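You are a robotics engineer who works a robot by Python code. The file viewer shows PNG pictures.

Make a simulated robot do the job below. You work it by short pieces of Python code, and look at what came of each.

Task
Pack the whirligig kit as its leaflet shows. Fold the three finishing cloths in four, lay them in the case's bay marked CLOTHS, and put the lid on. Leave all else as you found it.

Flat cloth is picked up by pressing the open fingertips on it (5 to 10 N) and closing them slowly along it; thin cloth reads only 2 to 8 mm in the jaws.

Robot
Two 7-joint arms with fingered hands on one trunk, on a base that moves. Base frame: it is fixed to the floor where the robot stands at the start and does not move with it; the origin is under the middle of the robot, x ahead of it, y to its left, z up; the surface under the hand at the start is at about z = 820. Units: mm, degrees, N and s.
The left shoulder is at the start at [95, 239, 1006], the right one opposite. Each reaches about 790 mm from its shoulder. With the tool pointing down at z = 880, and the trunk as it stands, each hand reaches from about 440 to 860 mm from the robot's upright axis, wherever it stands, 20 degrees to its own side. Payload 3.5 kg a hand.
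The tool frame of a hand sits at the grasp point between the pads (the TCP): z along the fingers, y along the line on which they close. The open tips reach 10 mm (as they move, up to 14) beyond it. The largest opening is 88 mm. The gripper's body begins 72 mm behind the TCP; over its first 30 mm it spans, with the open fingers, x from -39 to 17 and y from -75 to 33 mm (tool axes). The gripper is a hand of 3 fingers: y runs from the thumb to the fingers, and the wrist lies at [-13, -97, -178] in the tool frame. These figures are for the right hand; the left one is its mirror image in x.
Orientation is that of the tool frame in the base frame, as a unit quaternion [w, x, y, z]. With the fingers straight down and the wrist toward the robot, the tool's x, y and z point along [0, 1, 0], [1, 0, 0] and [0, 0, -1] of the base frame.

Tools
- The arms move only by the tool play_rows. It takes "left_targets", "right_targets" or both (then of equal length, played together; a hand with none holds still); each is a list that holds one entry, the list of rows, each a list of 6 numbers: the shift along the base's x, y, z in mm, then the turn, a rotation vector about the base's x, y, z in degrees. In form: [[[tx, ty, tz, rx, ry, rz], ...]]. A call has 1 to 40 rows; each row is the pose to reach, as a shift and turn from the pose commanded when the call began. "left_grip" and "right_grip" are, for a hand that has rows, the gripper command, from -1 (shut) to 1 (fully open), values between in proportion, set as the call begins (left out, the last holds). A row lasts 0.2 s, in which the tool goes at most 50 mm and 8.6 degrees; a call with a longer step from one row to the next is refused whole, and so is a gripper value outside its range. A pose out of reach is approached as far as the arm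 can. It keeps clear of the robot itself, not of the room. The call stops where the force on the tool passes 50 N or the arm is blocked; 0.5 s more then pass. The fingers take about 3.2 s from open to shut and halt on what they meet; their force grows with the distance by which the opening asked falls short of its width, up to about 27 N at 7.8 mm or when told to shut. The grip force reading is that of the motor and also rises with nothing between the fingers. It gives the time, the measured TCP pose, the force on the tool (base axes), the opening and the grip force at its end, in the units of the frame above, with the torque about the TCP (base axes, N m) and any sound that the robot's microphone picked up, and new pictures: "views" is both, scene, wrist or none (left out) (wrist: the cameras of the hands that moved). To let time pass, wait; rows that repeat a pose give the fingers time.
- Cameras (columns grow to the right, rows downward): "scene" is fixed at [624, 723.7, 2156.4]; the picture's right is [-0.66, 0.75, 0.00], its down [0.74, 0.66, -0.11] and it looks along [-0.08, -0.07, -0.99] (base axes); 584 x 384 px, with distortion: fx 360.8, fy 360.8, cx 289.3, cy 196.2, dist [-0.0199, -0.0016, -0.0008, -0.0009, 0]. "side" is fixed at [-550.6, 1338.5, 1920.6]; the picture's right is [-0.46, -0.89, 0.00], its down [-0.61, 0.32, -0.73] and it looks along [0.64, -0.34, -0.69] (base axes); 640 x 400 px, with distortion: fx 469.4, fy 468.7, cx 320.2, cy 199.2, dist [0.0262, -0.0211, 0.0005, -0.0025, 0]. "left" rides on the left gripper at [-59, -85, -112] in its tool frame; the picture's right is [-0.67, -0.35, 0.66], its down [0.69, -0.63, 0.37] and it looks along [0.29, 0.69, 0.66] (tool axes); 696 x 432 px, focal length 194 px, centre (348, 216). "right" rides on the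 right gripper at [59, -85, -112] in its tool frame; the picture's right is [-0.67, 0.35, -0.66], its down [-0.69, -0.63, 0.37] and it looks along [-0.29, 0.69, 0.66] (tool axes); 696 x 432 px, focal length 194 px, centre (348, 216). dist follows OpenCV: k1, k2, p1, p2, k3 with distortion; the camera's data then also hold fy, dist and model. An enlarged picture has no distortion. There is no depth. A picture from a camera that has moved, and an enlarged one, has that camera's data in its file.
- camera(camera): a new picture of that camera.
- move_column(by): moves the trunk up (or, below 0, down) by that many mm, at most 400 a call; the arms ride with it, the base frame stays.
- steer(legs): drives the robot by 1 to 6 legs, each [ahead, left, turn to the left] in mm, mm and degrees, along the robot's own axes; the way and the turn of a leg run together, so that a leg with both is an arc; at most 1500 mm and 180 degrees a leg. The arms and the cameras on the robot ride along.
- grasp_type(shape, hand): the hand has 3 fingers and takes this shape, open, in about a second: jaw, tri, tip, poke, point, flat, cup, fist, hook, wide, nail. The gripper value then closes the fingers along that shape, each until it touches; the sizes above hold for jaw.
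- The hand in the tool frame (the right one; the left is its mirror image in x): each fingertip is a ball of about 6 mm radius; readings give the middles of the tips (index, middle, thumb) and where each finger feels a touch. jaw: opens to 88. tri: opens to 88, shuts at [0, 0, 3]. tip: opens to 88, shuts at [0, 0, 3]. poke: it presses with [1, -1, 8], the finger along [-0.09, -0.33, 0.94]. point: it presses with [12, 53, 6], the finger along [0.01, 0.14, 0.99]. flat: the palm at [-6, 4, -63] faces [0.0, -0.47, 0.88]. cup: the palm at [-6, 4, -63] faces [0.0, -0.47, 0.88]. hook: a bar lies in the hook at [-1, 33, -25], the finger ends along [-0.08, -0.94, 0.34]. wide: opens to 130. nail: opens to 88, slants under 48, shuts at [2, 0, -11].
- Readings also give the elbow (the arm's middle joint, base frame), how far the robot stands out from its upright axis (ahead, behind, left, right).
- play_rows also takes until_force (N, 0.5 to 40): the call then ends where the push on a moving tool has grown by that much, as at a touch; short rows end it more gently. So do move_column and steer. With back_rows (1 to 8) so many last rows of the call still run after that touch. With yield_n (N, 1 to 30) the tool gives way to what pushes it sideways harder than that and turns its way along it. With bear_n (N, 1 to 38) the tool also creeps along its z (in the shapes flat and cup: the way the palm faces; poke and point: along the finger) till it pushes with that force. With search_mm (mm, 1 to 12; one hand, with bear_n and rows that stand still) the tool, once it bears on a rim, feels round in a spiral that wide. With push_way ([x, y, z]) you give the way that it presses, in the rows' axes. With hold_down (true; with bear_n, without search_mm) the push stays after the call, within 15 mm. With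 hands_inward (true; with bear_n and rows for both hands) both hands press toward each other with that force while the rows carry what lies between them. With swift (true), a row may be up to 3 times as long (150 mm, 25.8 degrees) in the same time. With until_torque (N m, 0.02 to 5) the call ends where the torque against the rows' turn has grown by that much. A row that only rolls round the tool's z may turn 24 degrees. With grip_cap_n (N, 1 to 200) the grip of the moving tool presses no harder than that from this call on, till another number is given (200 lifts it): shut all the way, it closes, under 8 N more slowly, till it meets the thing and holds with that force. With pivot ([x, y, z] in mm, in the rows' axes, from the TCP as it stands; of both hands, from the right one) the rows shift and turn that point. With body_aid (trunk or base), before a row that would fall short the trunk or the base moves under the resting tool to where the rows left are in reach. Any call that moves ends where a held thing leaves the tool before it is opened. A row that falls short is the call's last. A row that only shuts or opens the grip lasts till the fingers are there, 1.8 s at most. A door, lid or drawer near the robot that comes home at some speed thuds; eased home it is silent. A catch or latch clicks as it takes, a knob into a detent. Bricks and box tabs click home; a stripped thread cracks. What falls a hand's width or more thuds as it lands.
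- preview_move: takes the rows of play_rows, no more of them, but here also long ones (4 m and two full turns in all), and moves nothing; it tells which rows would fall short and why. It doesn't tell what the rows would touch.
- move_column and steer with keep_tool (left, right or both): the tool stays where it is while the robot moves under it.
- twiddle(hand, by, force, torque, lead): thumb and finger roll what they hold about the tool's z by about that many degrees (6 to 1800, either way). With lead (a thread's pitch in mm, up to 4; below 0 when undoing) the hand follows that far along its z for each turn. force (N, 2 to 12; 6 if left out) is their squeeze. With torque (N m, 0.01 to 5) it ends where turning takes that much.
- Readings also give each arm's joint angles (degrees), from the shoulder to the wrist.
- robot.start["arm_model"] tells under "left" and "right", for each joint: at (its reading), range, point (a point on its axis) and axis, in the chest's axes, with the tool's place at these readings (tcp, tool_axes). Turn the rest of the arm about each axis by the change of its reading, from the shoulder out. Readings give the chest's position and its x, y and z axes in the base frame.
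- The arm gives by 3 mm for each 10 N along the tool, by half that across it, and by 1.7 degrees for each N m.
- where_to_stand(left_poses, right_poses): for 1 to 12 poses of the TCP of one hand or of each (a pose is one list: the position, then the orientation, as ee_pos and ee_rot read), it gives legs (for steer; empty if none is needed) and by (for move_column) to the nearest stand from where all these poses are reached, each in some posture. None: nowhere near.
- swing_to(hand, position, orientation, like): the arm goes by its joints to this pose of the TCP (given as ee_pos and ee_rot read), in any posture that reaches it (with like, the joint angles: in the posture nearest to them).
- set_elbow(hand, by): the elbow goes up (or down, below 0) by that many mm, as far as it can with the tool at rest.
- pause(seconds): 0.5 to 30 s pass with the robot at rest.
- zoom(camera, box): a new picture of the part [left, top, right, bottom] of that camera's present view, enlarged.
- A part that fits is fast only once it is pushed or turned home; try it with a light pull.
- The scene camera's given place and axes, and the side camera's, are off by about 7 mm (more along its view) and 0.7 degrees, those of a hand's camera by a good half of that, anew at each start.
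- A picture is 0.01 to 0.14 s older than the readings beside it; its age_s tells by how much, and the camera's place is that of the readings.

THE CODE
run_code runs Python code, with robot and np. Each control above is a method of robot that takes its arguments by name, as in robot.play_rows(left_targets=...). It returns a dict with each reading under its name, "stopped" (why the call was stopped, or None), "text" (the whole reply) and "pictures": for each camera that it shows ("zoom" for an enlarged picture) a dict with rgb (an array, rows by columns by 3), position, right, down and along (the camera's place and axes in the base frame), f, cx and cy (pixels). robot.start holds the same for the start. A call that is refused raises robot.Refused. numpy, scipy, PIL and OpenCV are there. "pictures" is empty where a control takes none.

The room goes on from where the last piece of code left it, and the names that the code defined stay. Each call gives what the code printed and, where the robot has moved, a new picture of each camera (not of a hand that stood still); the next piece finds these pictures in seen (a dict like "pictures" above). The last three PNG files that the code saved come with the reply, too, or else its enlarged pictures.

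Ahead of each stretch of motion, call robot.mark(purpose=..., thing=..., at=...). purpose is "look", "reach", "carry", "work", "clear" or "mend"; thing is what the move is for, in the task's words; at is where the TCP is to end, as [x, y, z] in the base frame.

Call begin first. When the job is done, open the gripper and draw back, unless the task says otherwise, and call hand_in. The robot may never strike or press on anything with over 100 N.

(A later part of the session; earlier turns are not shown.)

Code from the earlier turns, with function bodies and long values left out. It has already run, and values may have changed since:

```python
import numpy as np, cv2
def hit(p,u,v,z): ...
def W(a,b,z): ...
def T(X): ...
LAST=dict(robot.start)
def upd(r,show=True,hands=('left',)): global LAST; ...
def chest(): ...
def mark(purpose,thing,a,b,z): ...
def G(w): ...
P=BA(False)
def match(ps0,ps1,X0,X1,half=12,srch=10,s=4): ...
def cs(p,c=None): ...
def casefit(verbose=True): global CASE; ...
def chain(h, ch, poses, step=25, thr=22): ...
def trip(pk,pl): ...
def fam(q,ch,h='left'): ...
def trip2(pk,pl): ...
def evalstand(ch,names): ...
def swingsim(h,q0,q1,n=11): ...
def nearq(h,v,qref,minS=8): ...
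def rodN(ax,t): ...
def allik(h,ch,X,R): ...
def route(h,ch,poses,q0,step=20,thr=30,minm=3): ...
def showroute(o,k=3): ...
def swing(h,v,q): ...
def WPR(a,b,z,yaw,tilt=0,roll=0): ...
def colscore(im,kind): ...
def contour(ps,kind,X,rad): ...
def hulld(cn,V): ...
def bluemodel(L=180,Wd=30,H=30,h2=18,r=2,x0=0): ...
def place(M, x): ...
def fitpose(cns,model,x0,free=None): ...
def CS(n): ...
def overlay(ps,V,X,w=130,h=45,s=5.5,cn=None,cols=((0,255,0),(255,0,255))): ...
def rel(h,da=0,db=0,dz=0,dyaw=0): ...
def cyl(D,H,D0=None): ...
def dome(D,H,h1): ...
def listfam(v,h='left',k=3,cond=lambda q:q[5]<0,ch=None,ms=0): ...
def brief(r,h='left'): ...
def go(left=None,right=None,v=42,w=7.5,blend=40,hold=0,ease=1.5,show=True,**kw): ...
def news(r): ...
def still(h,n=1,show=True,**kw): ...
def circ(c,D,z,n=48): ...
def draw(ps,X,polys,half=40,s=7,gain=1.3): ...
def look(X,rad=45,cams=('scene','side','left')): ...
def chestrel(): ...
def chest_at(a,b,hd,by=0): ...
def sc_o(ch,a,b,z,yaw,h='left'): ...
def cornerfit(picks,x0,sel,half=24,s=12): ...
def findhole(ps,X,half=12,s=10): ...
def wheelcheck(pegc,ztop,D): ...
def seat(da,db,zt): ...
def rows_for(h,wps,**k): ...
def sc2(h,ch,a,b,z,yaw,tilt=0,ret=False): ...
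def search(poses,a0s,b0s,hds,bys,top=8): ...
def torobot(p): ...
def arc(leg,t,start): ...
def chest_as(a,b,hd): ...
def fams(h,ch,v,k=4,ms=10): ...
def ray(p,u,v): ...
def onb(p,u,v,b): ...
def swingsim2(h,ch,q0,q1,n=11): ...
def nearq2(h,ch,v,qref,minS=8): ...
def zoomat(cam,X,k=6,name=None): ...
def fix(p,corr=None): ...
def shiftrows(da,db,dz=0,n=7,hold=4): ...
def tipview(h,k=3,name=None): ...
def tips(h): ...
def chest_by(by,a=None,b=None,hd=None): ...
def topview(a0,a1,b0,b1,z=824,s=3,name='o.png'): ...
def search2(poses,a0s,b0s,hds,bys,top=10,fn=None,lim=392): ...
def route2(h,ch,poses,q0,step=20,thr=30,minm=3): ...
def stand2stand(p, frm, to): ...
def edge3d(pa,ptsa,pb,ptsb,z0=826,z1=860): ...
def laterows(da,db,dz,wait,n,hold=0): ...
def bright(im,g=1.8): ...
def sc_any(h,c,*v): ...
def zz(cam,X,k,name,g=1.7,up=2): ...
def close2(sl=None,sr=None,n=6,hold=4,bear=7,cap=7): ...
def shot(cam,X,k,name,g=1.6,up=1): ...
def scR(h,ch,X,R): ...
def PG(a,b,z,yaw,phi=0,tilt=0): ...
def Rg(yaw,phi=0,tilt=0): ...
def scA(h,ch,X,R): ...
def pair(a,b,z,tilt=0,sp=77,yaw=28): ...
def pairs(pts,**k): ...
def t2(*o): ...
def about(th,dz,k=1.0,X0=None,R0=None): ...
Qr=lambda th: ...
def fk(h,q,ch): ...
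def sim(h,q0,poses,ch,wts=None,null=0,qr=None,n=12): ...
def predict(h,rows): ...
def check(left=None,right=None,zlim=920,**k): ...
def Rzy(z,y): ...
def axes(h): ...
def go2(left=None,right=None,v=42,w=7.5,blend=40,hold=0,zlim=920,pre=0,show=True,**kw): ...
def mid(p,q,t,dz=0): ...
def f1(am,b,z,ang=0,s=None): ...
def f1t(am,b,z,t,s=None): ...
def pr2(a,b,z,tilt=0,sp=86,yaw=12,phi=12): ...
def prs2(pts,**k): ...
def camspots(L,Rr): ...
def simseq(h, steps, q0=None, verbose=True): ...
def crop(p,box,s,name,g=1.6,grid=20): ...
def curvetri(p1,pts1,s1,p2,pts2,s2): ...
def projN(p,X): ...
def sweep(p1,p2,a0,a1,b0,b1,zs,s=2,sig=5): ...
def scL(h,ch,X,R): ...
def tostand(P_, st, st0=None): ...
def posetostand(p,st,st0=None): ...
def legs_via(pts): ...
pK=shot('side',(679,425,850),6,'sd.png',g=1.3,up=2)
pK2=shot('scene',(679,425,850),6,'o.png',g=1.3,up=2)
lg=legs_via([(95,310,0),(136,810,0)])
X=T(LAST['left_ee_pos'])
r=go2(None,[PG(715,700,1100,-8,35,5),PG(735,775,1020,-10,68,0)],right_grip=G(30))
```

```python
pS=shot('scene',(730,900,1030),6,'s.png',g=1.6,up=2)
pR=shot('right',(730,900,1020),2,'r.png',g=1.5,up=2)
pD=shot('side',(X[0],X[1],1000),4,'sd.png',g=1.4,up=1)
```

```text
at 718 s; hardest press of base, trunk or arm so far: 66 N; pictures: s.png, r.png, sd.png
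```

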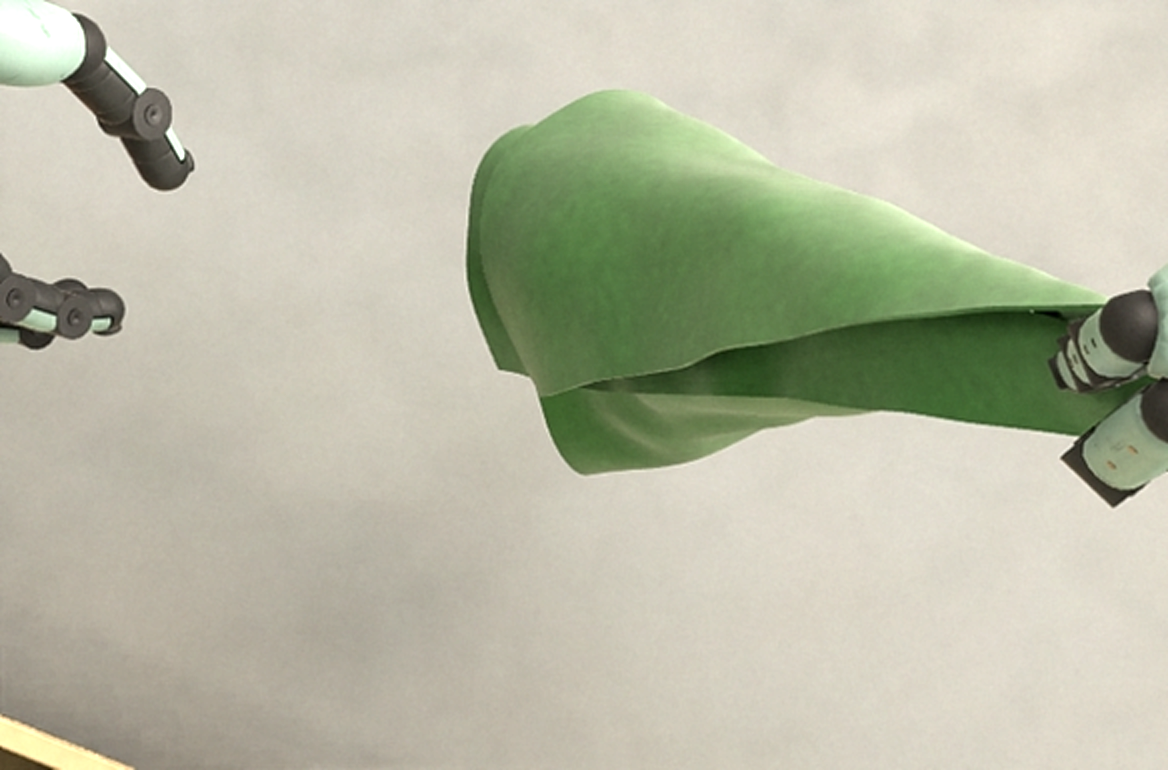

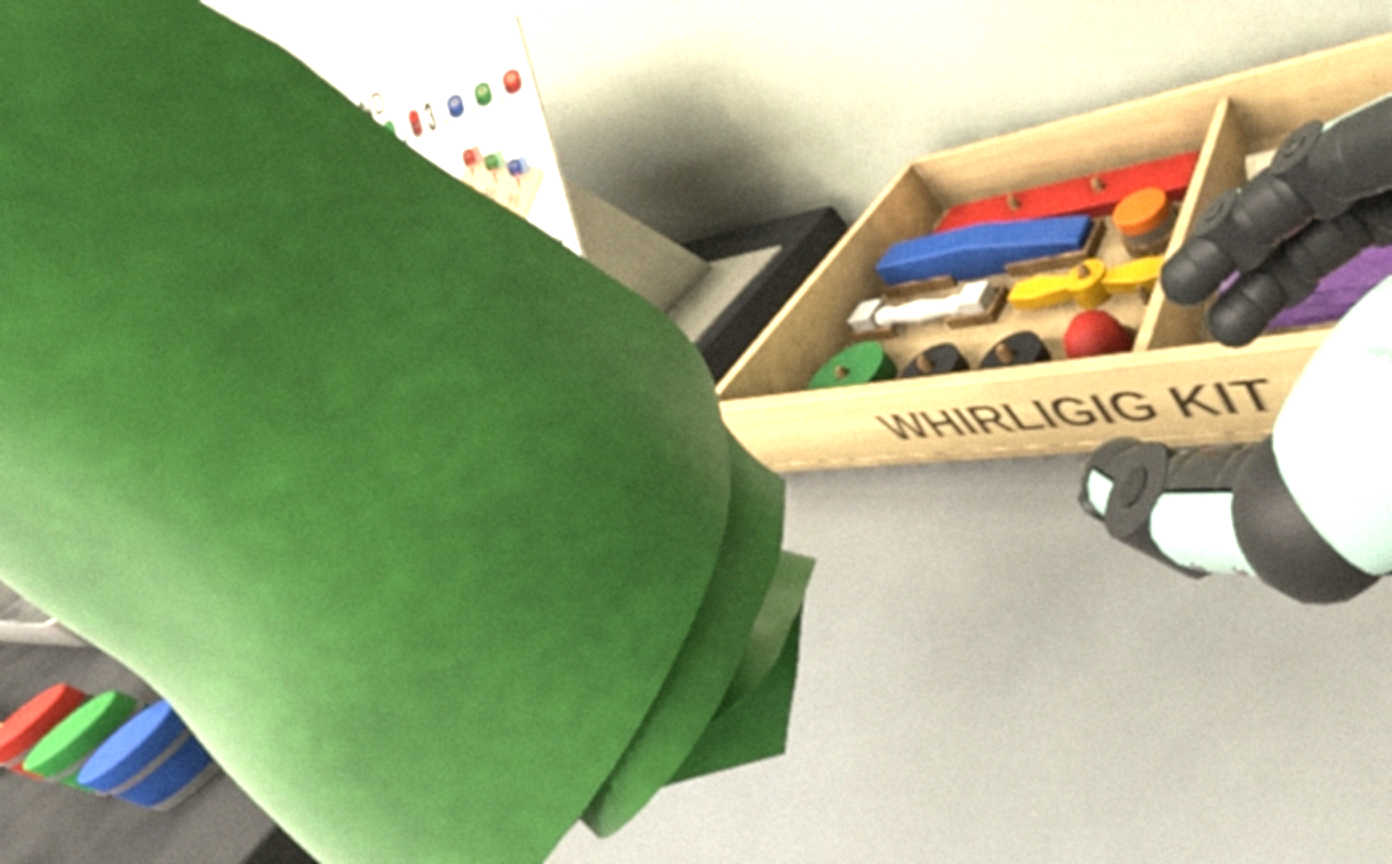

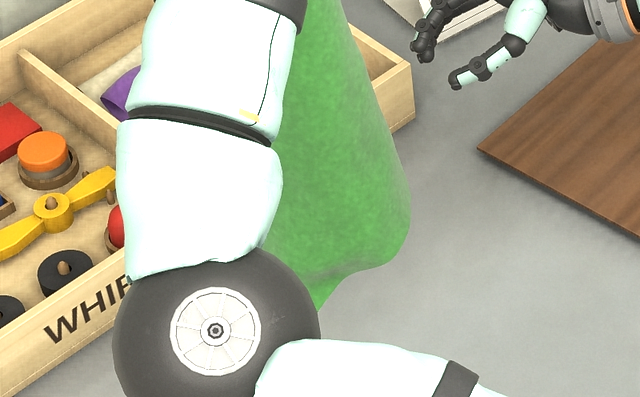

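```python
XL=T(LAST['left_ee_pos'])
for s in [(500,368),(590,472),(540,398),(530,125),(620,90)]:
    for q in [(783,478),(815,560),(785,752),(605,835),(715,400)]:
        Xp,e=t2((pS,*s,2),(pR,*q,2))
        if max(e)<4: print(s,q,Xp,e,'dist',np.linalg.norm(Xp-XL).round())
def onsphere(p,u,v,Rr,c):
    o=T(p['position']); d=T(hit(p,u,v,800.))-o; d/=np.linalg.norm(d); oc=o-c; B=oc@d; D=B*B-(oc@oc-Rr*Rr)
    return (o+d*(-B+np.sqrt(D))).round(1) if D>0 else None
for s in [(500,368),(590,472),(540,398)]: print(s,onsphere(pS,s[0]/2,s[1]/2,260,XL))
im=bright(pS['rgb'],2.2); crop(pS,(220,120,460,250),5,'s.png',g=2.0)
pL=shot('left',(712,915,1050),2.5,'l.png',g=1.3,up=1)
```

```text
(500, 368) (783, 478) [ 730.3  889.4 1000.2] [0.6, 0.6] dist 260.0
(500, 368) (815, 560) [726.9 901.4 969.3] [0.2, 0.2] dist 289.0
(500, 368) (715, 400) [ 730.9  879.8 1030.4] [2.2, 2.2] dist 231.0
(590, 472) (783, 478) [747.9 929.8 975.4] [2.9, 2.9] dist 285.0
(590, 472) (815, 560) [744.3 945.9 936.5] [2.3, 2.3] dist 325.0
(590, 472) (715, 400) [ 748.2  917.  1012.8] [0.7, 0.7] dist 248.0
(540, 398) (783, 478) [735.1 903.8 992.3] [2.8, 2.8] dist 267.0
(540, 398) (815, 560) [731.5 917.2 958.8] [2.4, 2.4] dist 300.0
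(540, 398) (715, 400) [ 735.7  893.2 1024.8] [0.3, 0.3] dist 235.0
(530, 125) (605, 835) [662.4 878.6 995.6] [1.0, 1.0] dist 269.0
(500, 368) [729.7 890.  999.7]
(590, 472) [ 747.7  921.5 1000.6]
(540, 398) [733.5 903.  999.1]
at 718 s; hardest press of base, trunk or arm so far: 66 N; pictures: s.png, l.png
```

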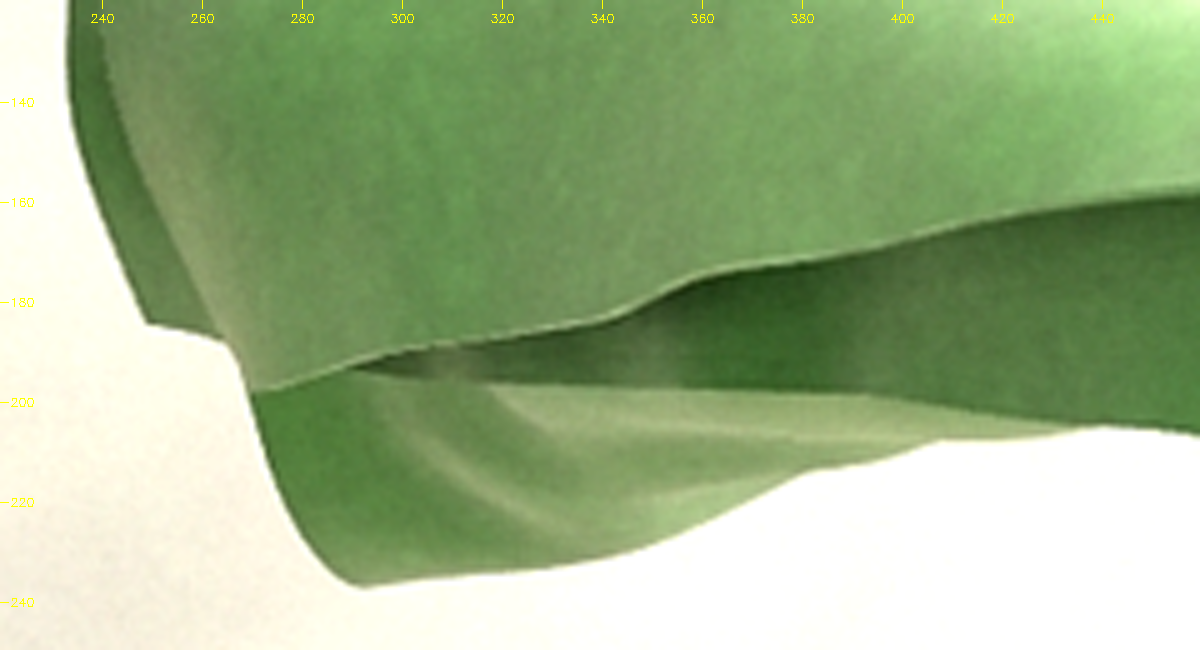

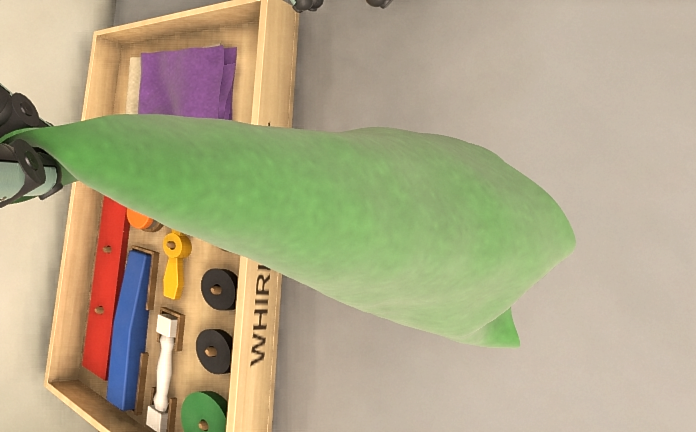

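```python
def curvetri2(p1,pts1,s1,p2,pts2,s2,c):
    P2=np.array(pts2,float); t=np.linspace(0,len(P2)-1,300); Q2=np.c_[np.interp(t,np.arange(len(P2)),P2[:,0]),np.interp(t,np.arange(len(P2)),P2[:,1])]
    for u,v in pts1:
        res=[t2((p1,u,v,s1),(p2,q[0],q[1],s2)) for q in Q2]; e=[np.max(np.abs(x[1])) for x in res]; i=int(np.argmin(e))
        print((u,v),Q2[i].round(),res[i][0],np.round(e[i],1),'d',np.linalg.norm(res[i][0]-c).round())
print('outer'); curvetri2(pS,[(540,398),(520,350),(495,290),(481,230),(497,165),(530,125),(580,95)],2,pR,[(690,340),(715,400),(730,470),(727,520),(715,570),(670,680),(620,760),(580,820),(545,864)],2,XL)
print('inner'); curvetri2(pS,[(500,368),(480,315),(468,260),(472,190),(495,145),(530,125)],2,pR,[(783,478),(780,550),(760,620),(735,685),(700,740),(660,790),(605,835)],2,XL)
crop(pR,(270,150,430,432),3,'r.png',g=1.8)
```

```text
outer
(540, 398) [690. 340.] [ 737.6  886.2 1042.3] 0.0 d 219.0
(520, 350) [727. 455.] [ 725.   886.9 1017.2] 0.0 d 243.0
(495, 290) [728. 510.] [ 712.   876.2 1015.3] 0.0 d 246.0
(481, 230) [712. 577.] [ 697.9  867.9 1014.5] 0.0 d 248.0
(497, 165) [660. 695.] [ 679.   868.2 1009.4] 0.0 d 255.0
(530, 125) [596. 797.] [ 664.7  875.  1004.5] 0.0 d 261.0
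(580, 95) [546. 863.] [653.7 886.5 998.9] 2.6 d 267.0
inner
(500, 368) [782. 491.] [729.4 891.2 996.7] 0.0 d 263.0
(480, 315) [781. 531.] [717.8 881.1 997.6] 0.0 d 263.0
(468, 260) [769. 587.] [704.8 873.2 997.8] 0.0 d 263.0
(472, 190) [734. 687.] [686.  868.9 995.7] 0.0 d 267.0
(495, 145) [677. 769.] [672.1 870.9 995.9] 0.0 d 269.0
(530, 125) [617. 825.] [663.2 878.5 995. ] 0.0 d 270.0
at 718 s; hardest press of base, trunk or arm so far: 66 N; pictures: r.png
```

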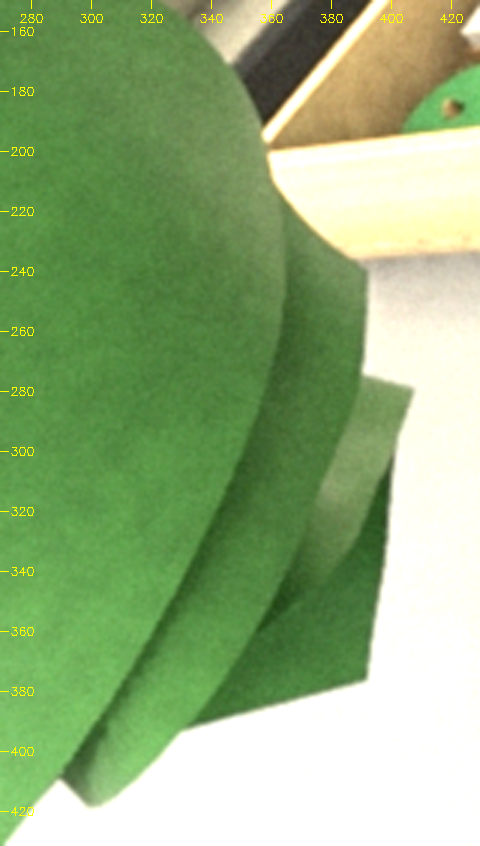

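```python
for Lw in ([PG(660,890,1257,-80,38,3),PG(600,850,1257,-115,60,0)],[PG(660,890,1257,-80,38,3),PG(590,830,1257,-130,60,0)]):
    Rw=[PG(660,700,1020,0,68,0),PG(620,680,1020,15,68,0)]
    print(check(Lw,Rw,v=30,w=6,blend=40,ease=1.5))
ch=chest()
for yaw in (20,35,50):
    print(yaw,scR('right',ch,(620,800,1005),Rg(yaw,80)))
    simseq('right',[('arm',ch,[PG(620,680,1020,15,68,0),PG(630,800,1005,yaw,80,0)])])
```

```text
left elbow zmin 1165.0 bmin 1160.0 end [ 460. 1206. 1165.] q [ 86.  53. -24. 114. 114. -78. -33.] min margin 30.0 j 4 |q6|min 78.0
  right elbow zmin 1067.0 bmin 324.0 end [ 375.  335. 1224.] q [ 102.   83. -113.  112.   32.   27.  118.] min margin 29.0 j 4 |q6|min 1.0
  16 rows: every row is in reach
True
  left elbow zmin 1147.0 bmin 1160.0 end [ 474. 1181. 1147.] q [ 84.  46. -20. 107. 127. -83. -48.] min margin 37.0 j 4 |q6|min 81.0
  right elbow zmin 1066.0 bmin 324.0 end [ 375.  335. 1223.] q [ 101.   83. -113.  112.   32.   27.  118.] min margin 29.0 j 4 |q6|min 1.0
  18 rows: every row is in reach
True
20 (46, array([  86.,   63.,  -95.,  106., -118.,  -24.,  -63.]), array([ 446.,  387., 1151.]))
  right arm zmin 1080.0 E [ 455.  400. 1169.] q [  92.   62. -103.  103.   54.   29.  101.] mg 28.0 j 3 q4min 103.0
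35 (34, array([  99.,   55., -113.,   92., -123.,  -51.,  -39.]), array([ 474.,  435., 1188.]))
  right arm zmin 1080.0 E [ 478.  442. 1189.] q [ 100.   54. -114.   89.   30.   53.  115.] mg 28.0 j 3 q4min 89.0
50 (32, array([  98.,   47., -111.,   75., -132.,  -72.,  -19.]), array([ 492.,  469., 1170.]))
  right arm zmin 1080.0 E [ 497.  485. 1178.] q [ 100.   44. -117.   72.   12.   77.  117.] mg 27.0 j 3 q4min 72.0
at 718 s; hardest press of base, trunk or arm so far: 66 N; pictures: scene, side
```

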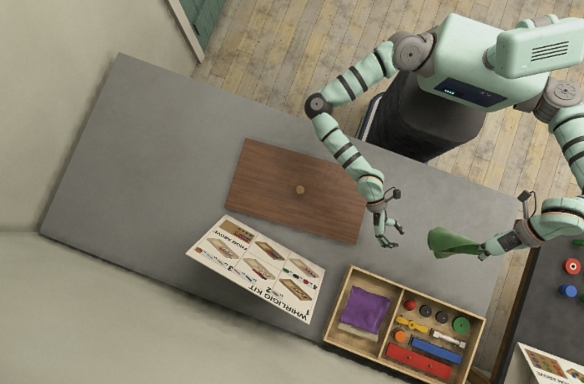

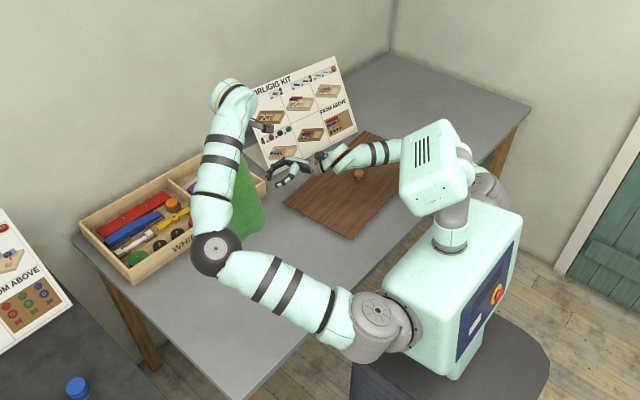

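```python
r=go2([PG(700,908,1257,-80,36,3),PG(675,900,1257,-125,60,0)],None,v=30,w=5)
```

```text
left elbow zmin 1145.0 bmin 1159.0 end [ 467. 1195. 1145.] q [ 83.  48. -18.  90. 132. -90. -60.] min margin 32.0 j 5 |q6|min 85.0
  20 rows: every row is in reach
t 721.9 stopped: None base [129.3 814.2   1. ] chest z 1138.1
  left [ 675.4  900.7 1256.5] yaw/tilt/roll (np.float64(-124.8), 0.3, 59.7) F [ 2.5 -1.1 -0.7] w 0.0 gf 6.8 q [ 83  49 -18  90 133 -90 -60] elbow [ 465. 1198. 1147.]
at 722 s; hardest press of base, trunk or arm so far: 66 N; pictures: scene, left, side
```

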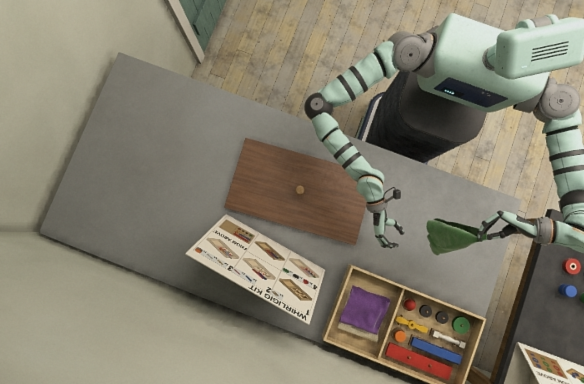

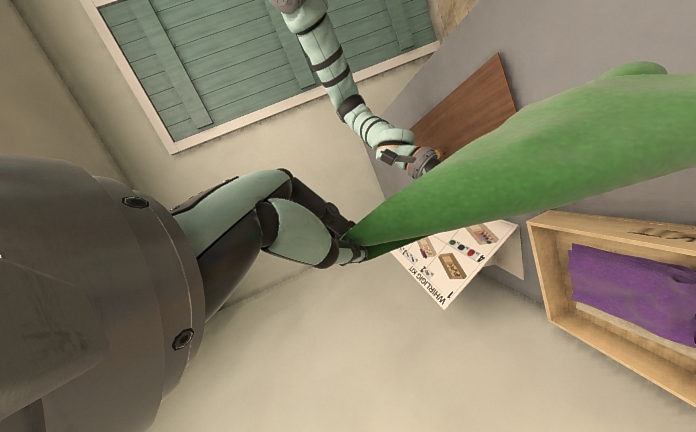

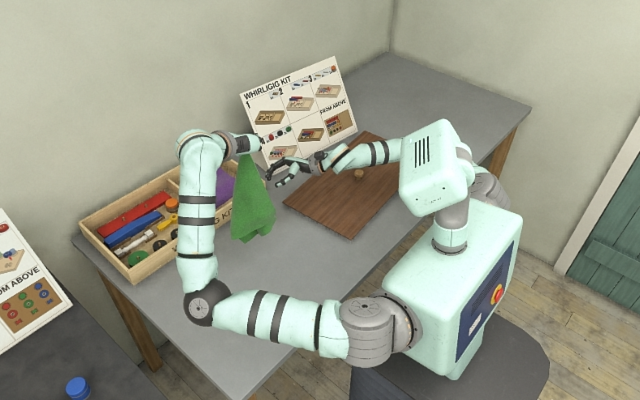

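```python
XL=T(LAST['left_ee_pos'])
pS=shot('scene',(XL[0]+10,XL[1]-10,1030),6,'s.png',g=1.6,up=2)
pR=shot('right',(XL[0],XL[1],1000),1.5,'r.png',g=1.5,up=2)
pD=shot('side',(XL[0],XL[1],1040),3.5,'sd.png',g=1.4,up=1)
```

```text
at 725 s; hardest press of base, trunk or arm so far: 66 N; pictures: s.png, r.png, sd.png
```

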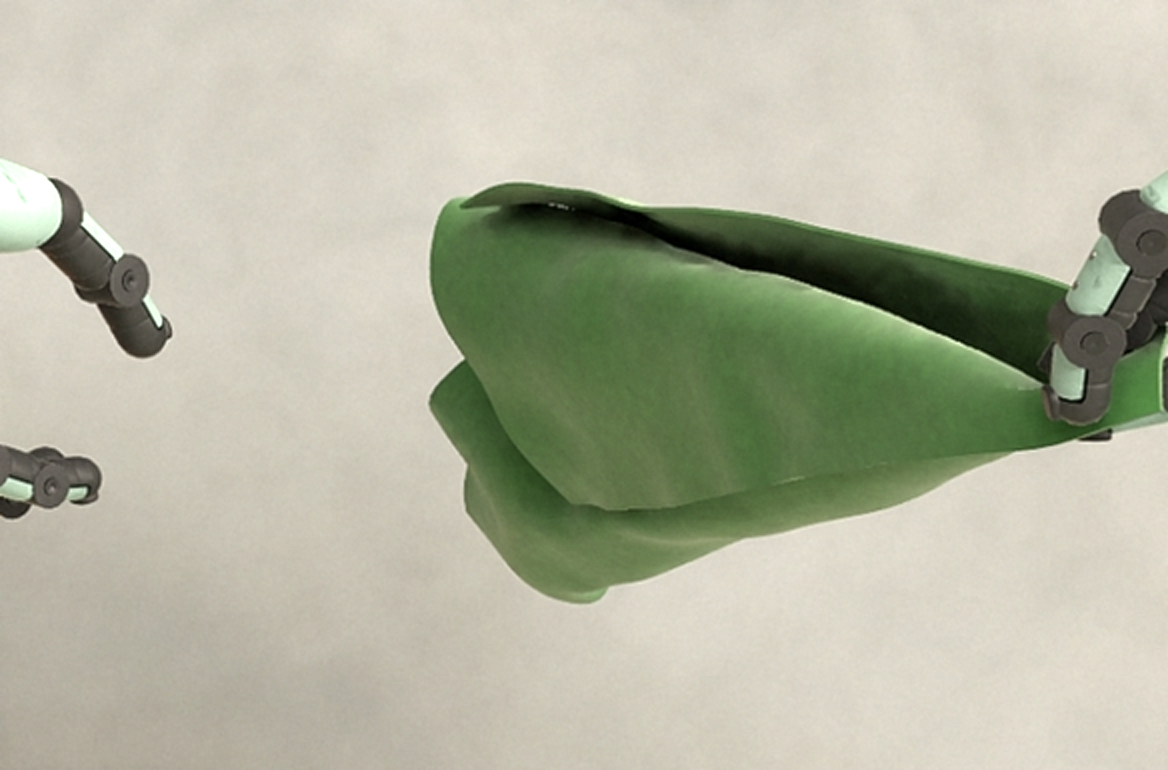

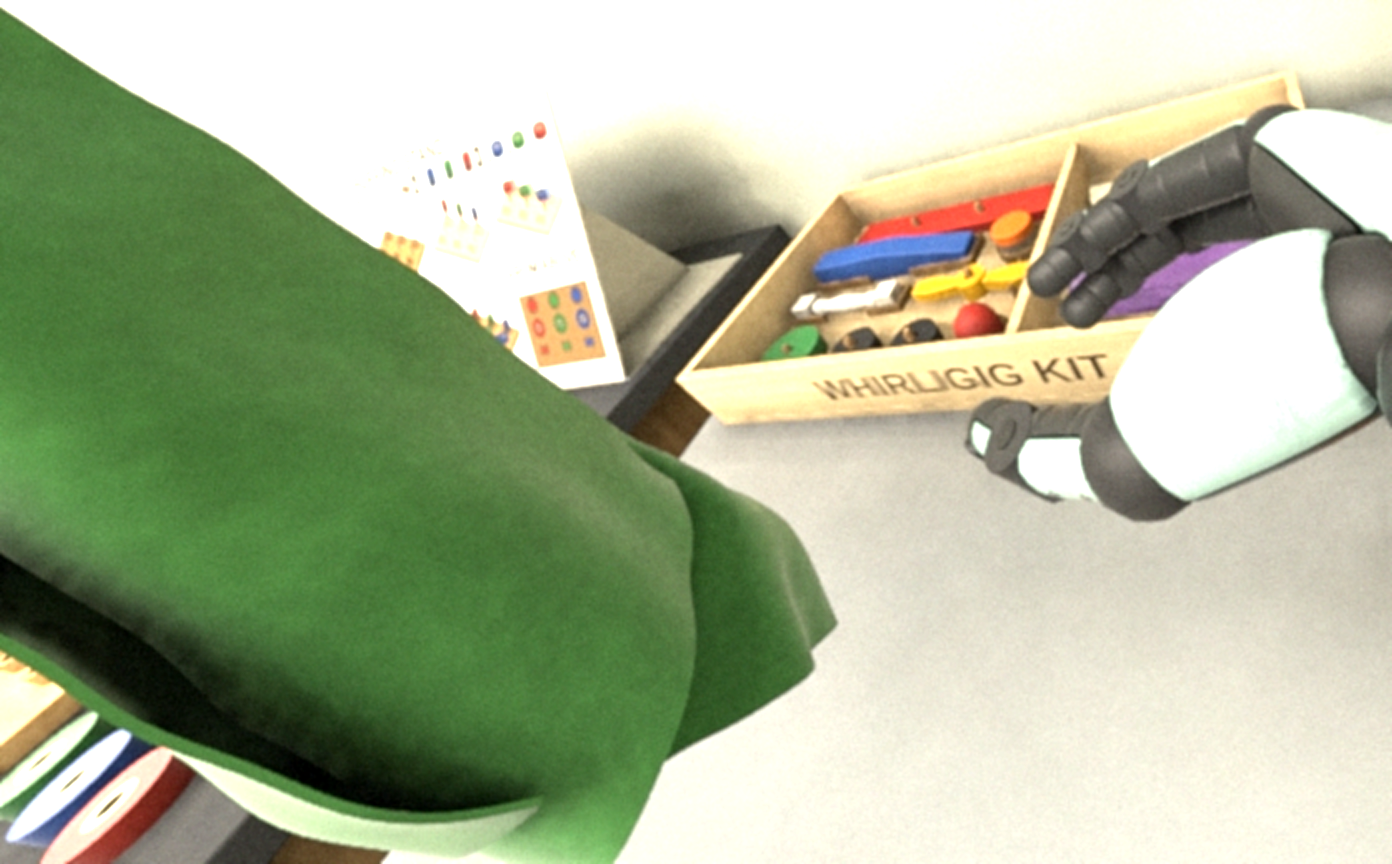

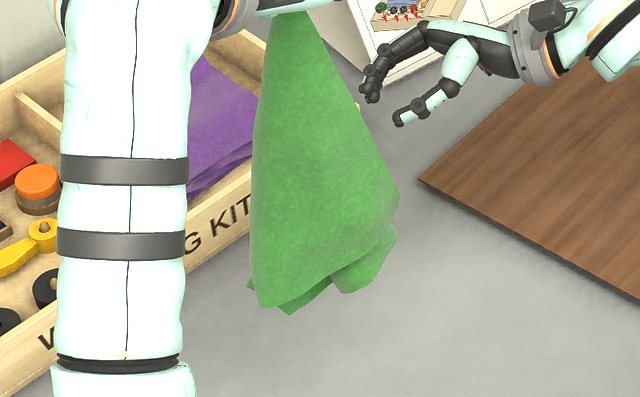

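```python
Xc,e=t2((pS,460,207,2),(pR,540,800,2)); print('C2',Xc,e,np.linalg.norm(Xc-XL))
print('edge A'); curvetri2(pR,[(500,810),(440,818),(380,812),(300,785),(220,758),(130,720),(50,670),(0,640)],2,pS,[(460,207),(500,205),(550,201),(600,203),(650,208),(750,215),(850,235),(950,258),(1060,285)],2,XL)
print('bottom of C2 flap'); curvetri2(pR,[(520,825),(470,852),(400,852)],2,pS,[(460,207),(480,193),(520,184),(580,191)],2,XL)
print('inner bottom'); curvetri2(pS,[(445,205),(432,250),(438,310),(465,360),(495,415),(530,470),(575,505)],2,pR,[(612,864),(640,810),(668,755),(690,680),(693,600),(690,520),(675,482),(635,440)],2,XL)
print(onsphere(pS,575/2,505/2,250,XL))
crop(pR,(100,330,330,432),5,'r.png',g=1.8)
crop(pS,(200,70,400,150),6,'s.png',g=1.8)
```

```text
C2 [ 647.1  851.7 1015.1] [3.2, 3.2] 247.92267461995738
edge A
(500, 810) [532. 202.] [ 641.3  870.8 1009.2] 0.0 d 251.0
(440, 818) [570. 202.] [ 638.2  878.8 1014. ] 0.0 d 246.0
(380, 812) [603. 203.] [ 636.9  884.  1021.7] 0.0 d 239.0
(300, 785) [632. 206.] [ 637.4  886.2 1035.6] 0.0 d 225.0
(220, 758) [659. 209.] [ 637.7  888.3 1048.1] 0.0 d 212.0
(130, 720) [678. 210.] [ 639.   887.3 1062.5] 0.0 d 198.0
(50, 670) [681. 210.] [ 641.4  882.4 1076.3] 0.0 d 184.0
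(0, 640) [683. 210.] [ 642.6  880.1 1083.7] 0.0 d 177.0
bottom of C2 flap
(520, 825) [502. 188.] [ 640.5  861.8 1009.8] 0.0 d 252.0
(470, 852) [546. 187.] [ 635.6  873.8 1007.6] 0.0 d 254.0
(400, 852) [579. 191.] [ 634.1  879.3 1016.1] 0.8 d 245.0
inner bottom
(445, 205) [641. 807.] [647.2 855.2 991.6] 0.0 d 270.0
(432, 250) [679. 719.] [660.7 854.8 994.4] 0.0 d 267.0
(438, 310) [692. 622.] [ 676.6  859.2 1001.1] 0.0 d 259.0
(465, 360) [692. 579.] [686.5 871.2 998.8] 0.0 d 260.0
(495, 415) [691. 538.] [697.4 884.1 997.3] 0.0 d 261.0
(530, 470) [679. 492.] [ 708.6  896.  1001.6] 0.0 d 257.0
(575, 505) [691. 534.] [709.9 922.  972.1] 0.0 d 287.0
[ 714.1  907.1 1009.6]
at 725 s; hardest press of base, trunk or arm so far: 66 N; pictures: r.png, s.png
```

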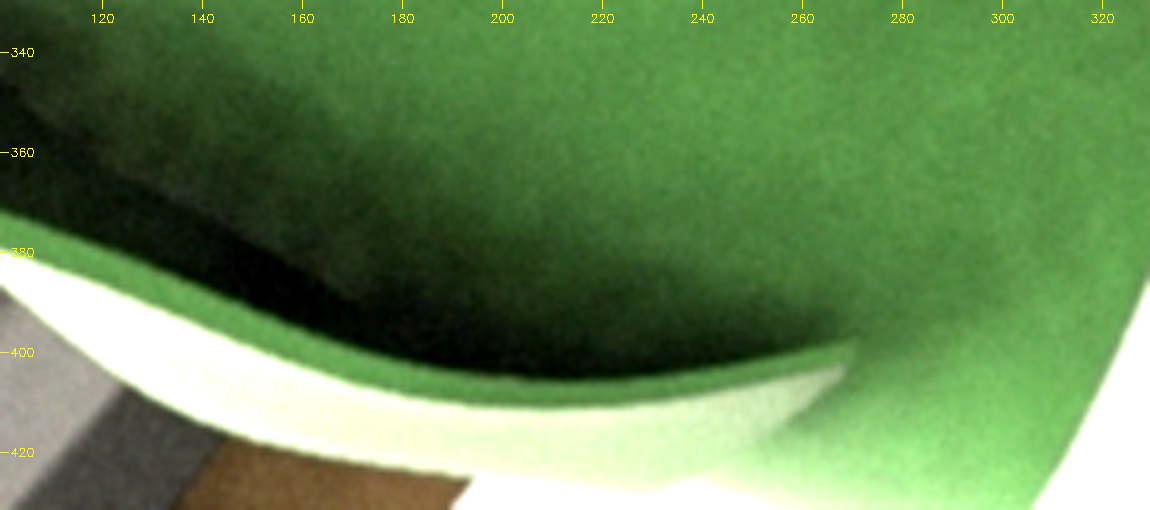

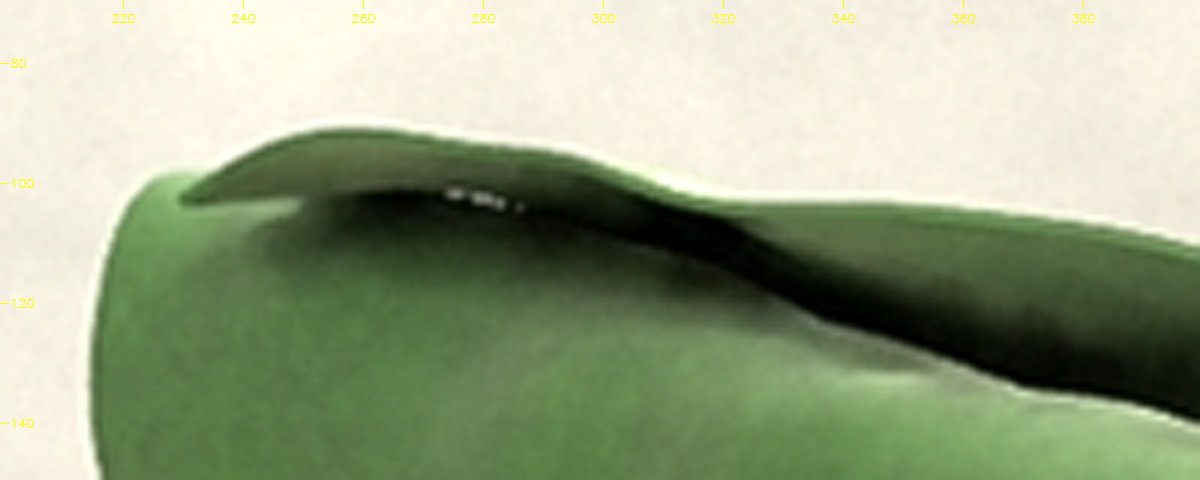

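```python
pD=shot('side',(645,865,1070),6,'sd.png',g=1.4,up=2)
pS=shot('scene',(XL[0]-20,XL[1]-20,1060),6,'s.png',g=1.8,up=2)
pR=shot('right',(645,870,1050),2.5,'r.png',g=1.8,up=2)
```

```text
at 725 s; hardest press of base, trunk or arm so far: 66 N; pictures: sd.png, s.png, r.png
```

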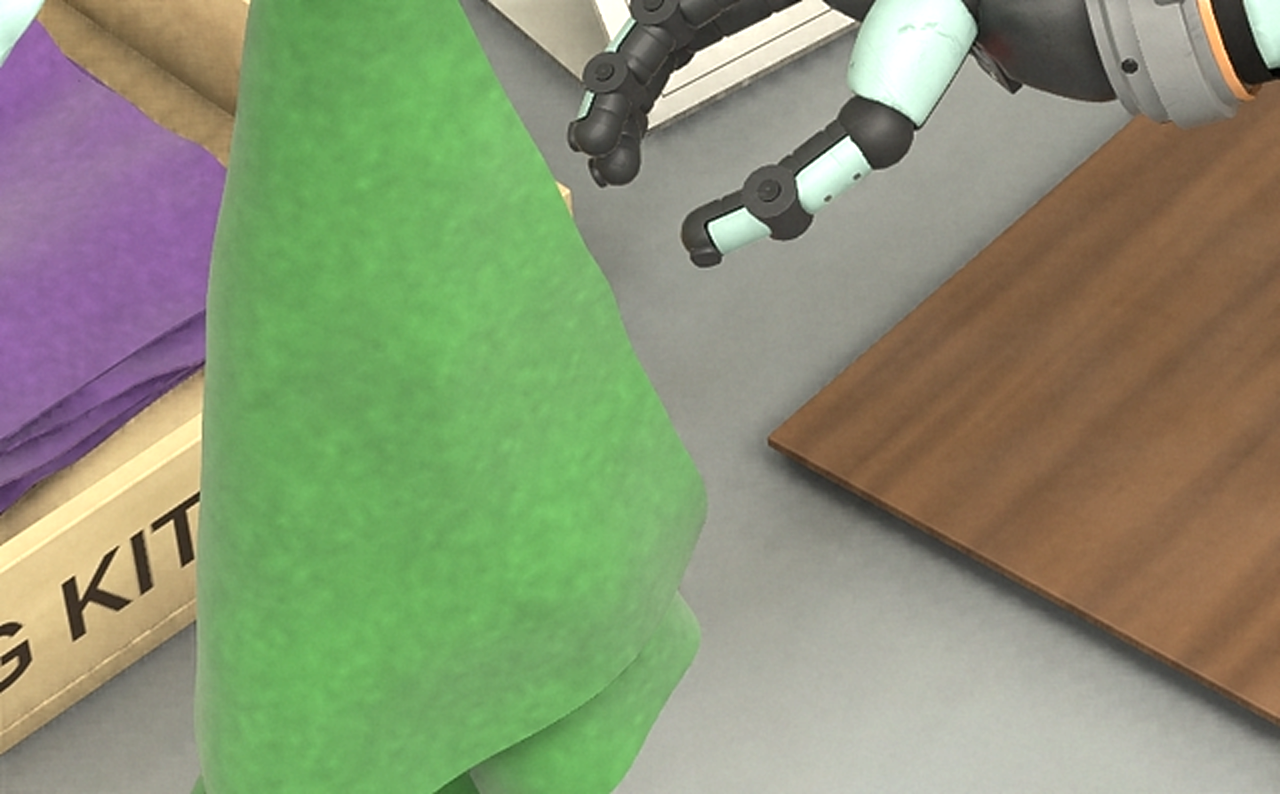

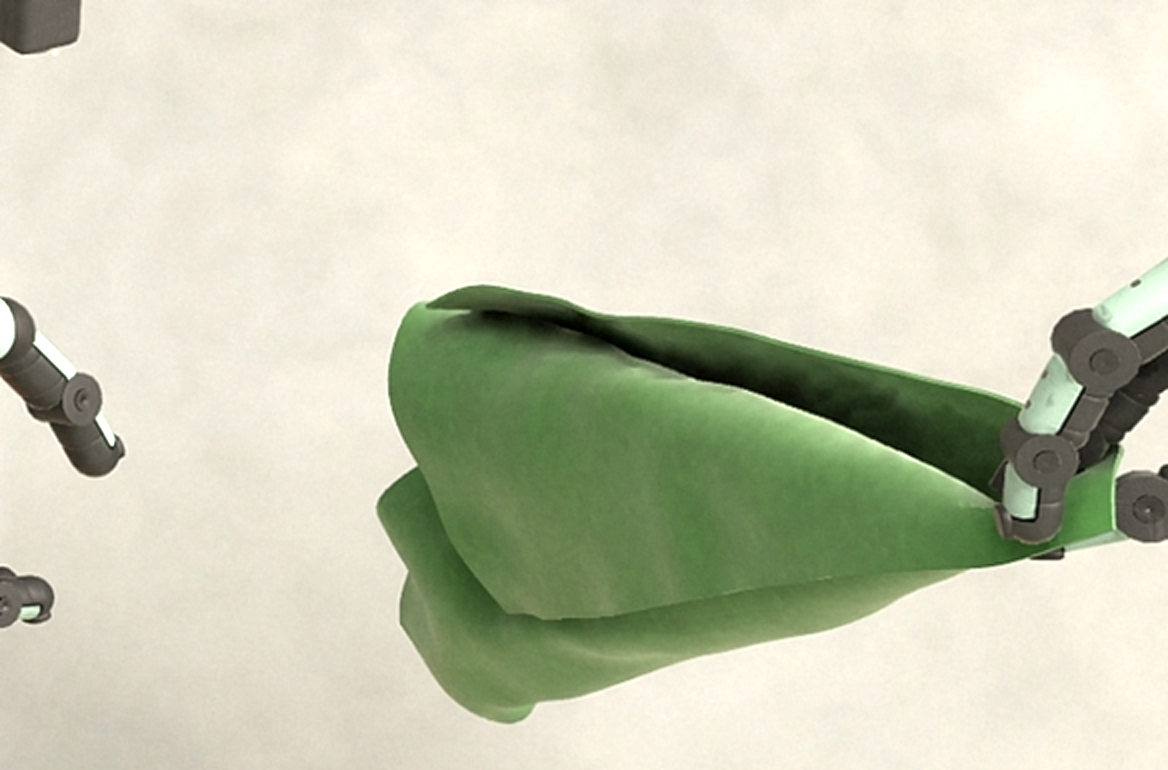

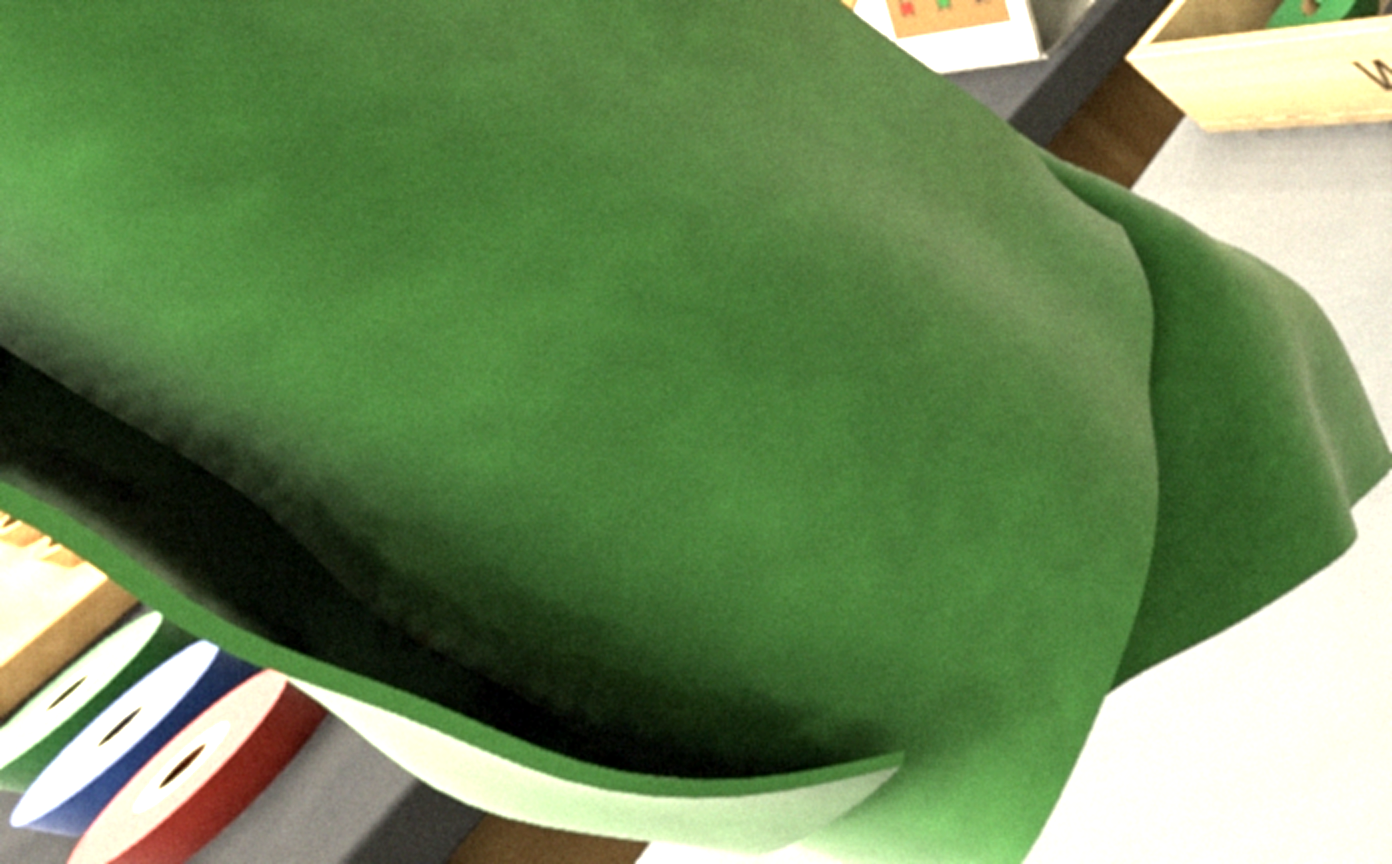

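```python
sideA=[(458,0),(520,120),(560,200),(600,275),(640,370),(690,460),(708,500),(700,525),(685,570)]
print('right-side'); curvetri2(pR,[(900,760),(800,778),(700,788),(600,770),(480,735),(300,670),(150,590),(0,495)],2,pD,sideA,2,XL)
print('scene-side'); curvetri2(pS,[(427,307),(450,295),(480,286),(520,291),(560,298),(600,313),(650,318),(720,328),(800,348),(880,368),(960,385)],2,pD,sideA,2,XL)
print('tip scene-right',t2((pS,427,307,2),(pR,900,760,2)))
# inner layer outline as seen from the right camera, at the depth of edge A
o=T(pR['position']); print(o)
for u,v in [(560,720),(400,620),(270,515),(150,440),(0,345)]:
    d=T(hit(pR,u/2,v/2,900.))-o
    print((u,v),[(o+d*(b-o[1])/d[1]).round() for b in (865,880,895)])
```

```text
right-side
(900, 760) [693. 547.] [ 643.9  854.  1014.3] 0.0 d 249.0
(800, 778) [700. 525.] [ 640.8  854.  1023.4] 0.0 d 240.0
(700, 788) [708. 500.] [ 638.5  853.  1032.4] 0.0 d 232.0
(600, 770) [700. 482.] [ 638.   855.5 1040.3] 0.0 d 224.0
(480, 735) [689. 458.] [ 638.   858.1 1049.7] 0.0 d 214.0
(300, 670) [670. 424.] [ 638.6  862.3 1062.9] 0.1 d 201.0
(150, 590) [651. 390.] [ 640.3  865.4 1074.4] 0.0 d 189.0
(0, 495) [633. 353.] [ 642.5  867.7 1085.8] 0.0 d 177.0
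scene-side
(427, 307) [699. 480.] [ 646.6  848.  1029.4] 0.0 d 235.0
(450, 295) [702. 486.] [ 642.1  851.4 1033.2] 0.0 d 231.0
(480, 286) [699. 479.] [ 638.4  855.4 1040.7] 0.0 d 224.0
(520, 291) [679. 441.] [ 638.7  859.9 1055.9] 0.0 d 208.0
(560, 298) [657. 400.] [ 639.6  864.5 1071.2] 0.1 d 192.0
(600, 313) [629. 343.] [ 642.9  868.3 1089. ] 0.0 d 174.0
(650, 318) [606. 290.] [ 643.2  872.9 1107.8] 0.0 d 155.0
(720, 328) [572. 223.] [ 644.   879.9 1131.6] 0.0 d 131.0
(800, 348) [525. 130.] [ 647.3  887.  1160.2] 0.1 d 101.0
(880, 368) [480.  42.] [ 650.3  894.  1186.8] 0.0 d 74.0
(960, 385) [458.   0.] [ 649.3  902.2 1203.9] 2.5 d 59.0
tip scene-right (array([ 644. ,  853.2, 1014.8]), [0.1, 0.1])
[ 644.2  712.6 1115.3]
(560, 720) [array([ 640.,  865., 1042.]), array([ 639.,  880., 1034.]), array([ 639.,  895., 1027.])]
(400, 620) [array([ 643.,  865., 1059.]), array([ 642.,  880., 1054.]), array([ 642.,  895., 1048.])]
(270, 515) [array([ 646.,  865., 1073.]), array([ 646.,  880., 1069.]), array([ 646.,  895., 1065.])]
(150, 440) [array([ 647.,  865., 1083.]), array([ 648.,  880., 1080.]), array([ 648.,  895., 1077.])]
(0, 345) [array([ 649.,  865., 1095.]), array([ 650.,  880., 1093.]), array([ 650.,  895., 1091.])]
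at 725 s; hardest press of base, trunk or arm so far: 66 N; pictures: none, as the robot has not moved
```

```python
def FP(a,b,z,yaw=-8,phi=76,off=(-2,21,3)):
    R=Rg(yaw,phi); return (W(float(a),float(b),float(z))-R.apply(off),R)
mark('reach','green finishing cloth',630,872,1034)
r=go2(None,[FP(680,810,1110),FP(655,860,1165)],v=30,blend=30)
print(tips('right'))
pS=shot('scene',(650,880,1150),6,'s.png',g=1.8,up=2)
pR=shot('right',(650,885,1160),2.5,'r.png',g=1.8,up=2)
```

```text
right elbow zmin 1066.0 bmin 387.0 end [ 472.  433. 1098.] q [ 75.  49. -45. 123.  50. -63. 152.] min margin 20.0 j 7 |q6|min 32.0
  9 rows: every row is in reach
t 727.1 stopped: None base [129.3 814.2   1. ] chest z 1137.7
  right [ 633.9  861.4 1167.8] yaw/tilt/roll (np.float64(-8.4), 0.0, 76.1) F [-1.3  2.8 -1.5] w 31.1 gf 0.1 q [ 76  49 -45 124  50 -63 153] elbow [ 471.  434. 1102.]
[[ 654.1  862.4 1172.3]
 [ 654.7  858.7 1158.5]
 [ 613.   866.4 1167.5]]
at 727 s; hardest press of base, trunk or arm so far: 66 N; pictures: scene, right, side, s.png, r.png
```

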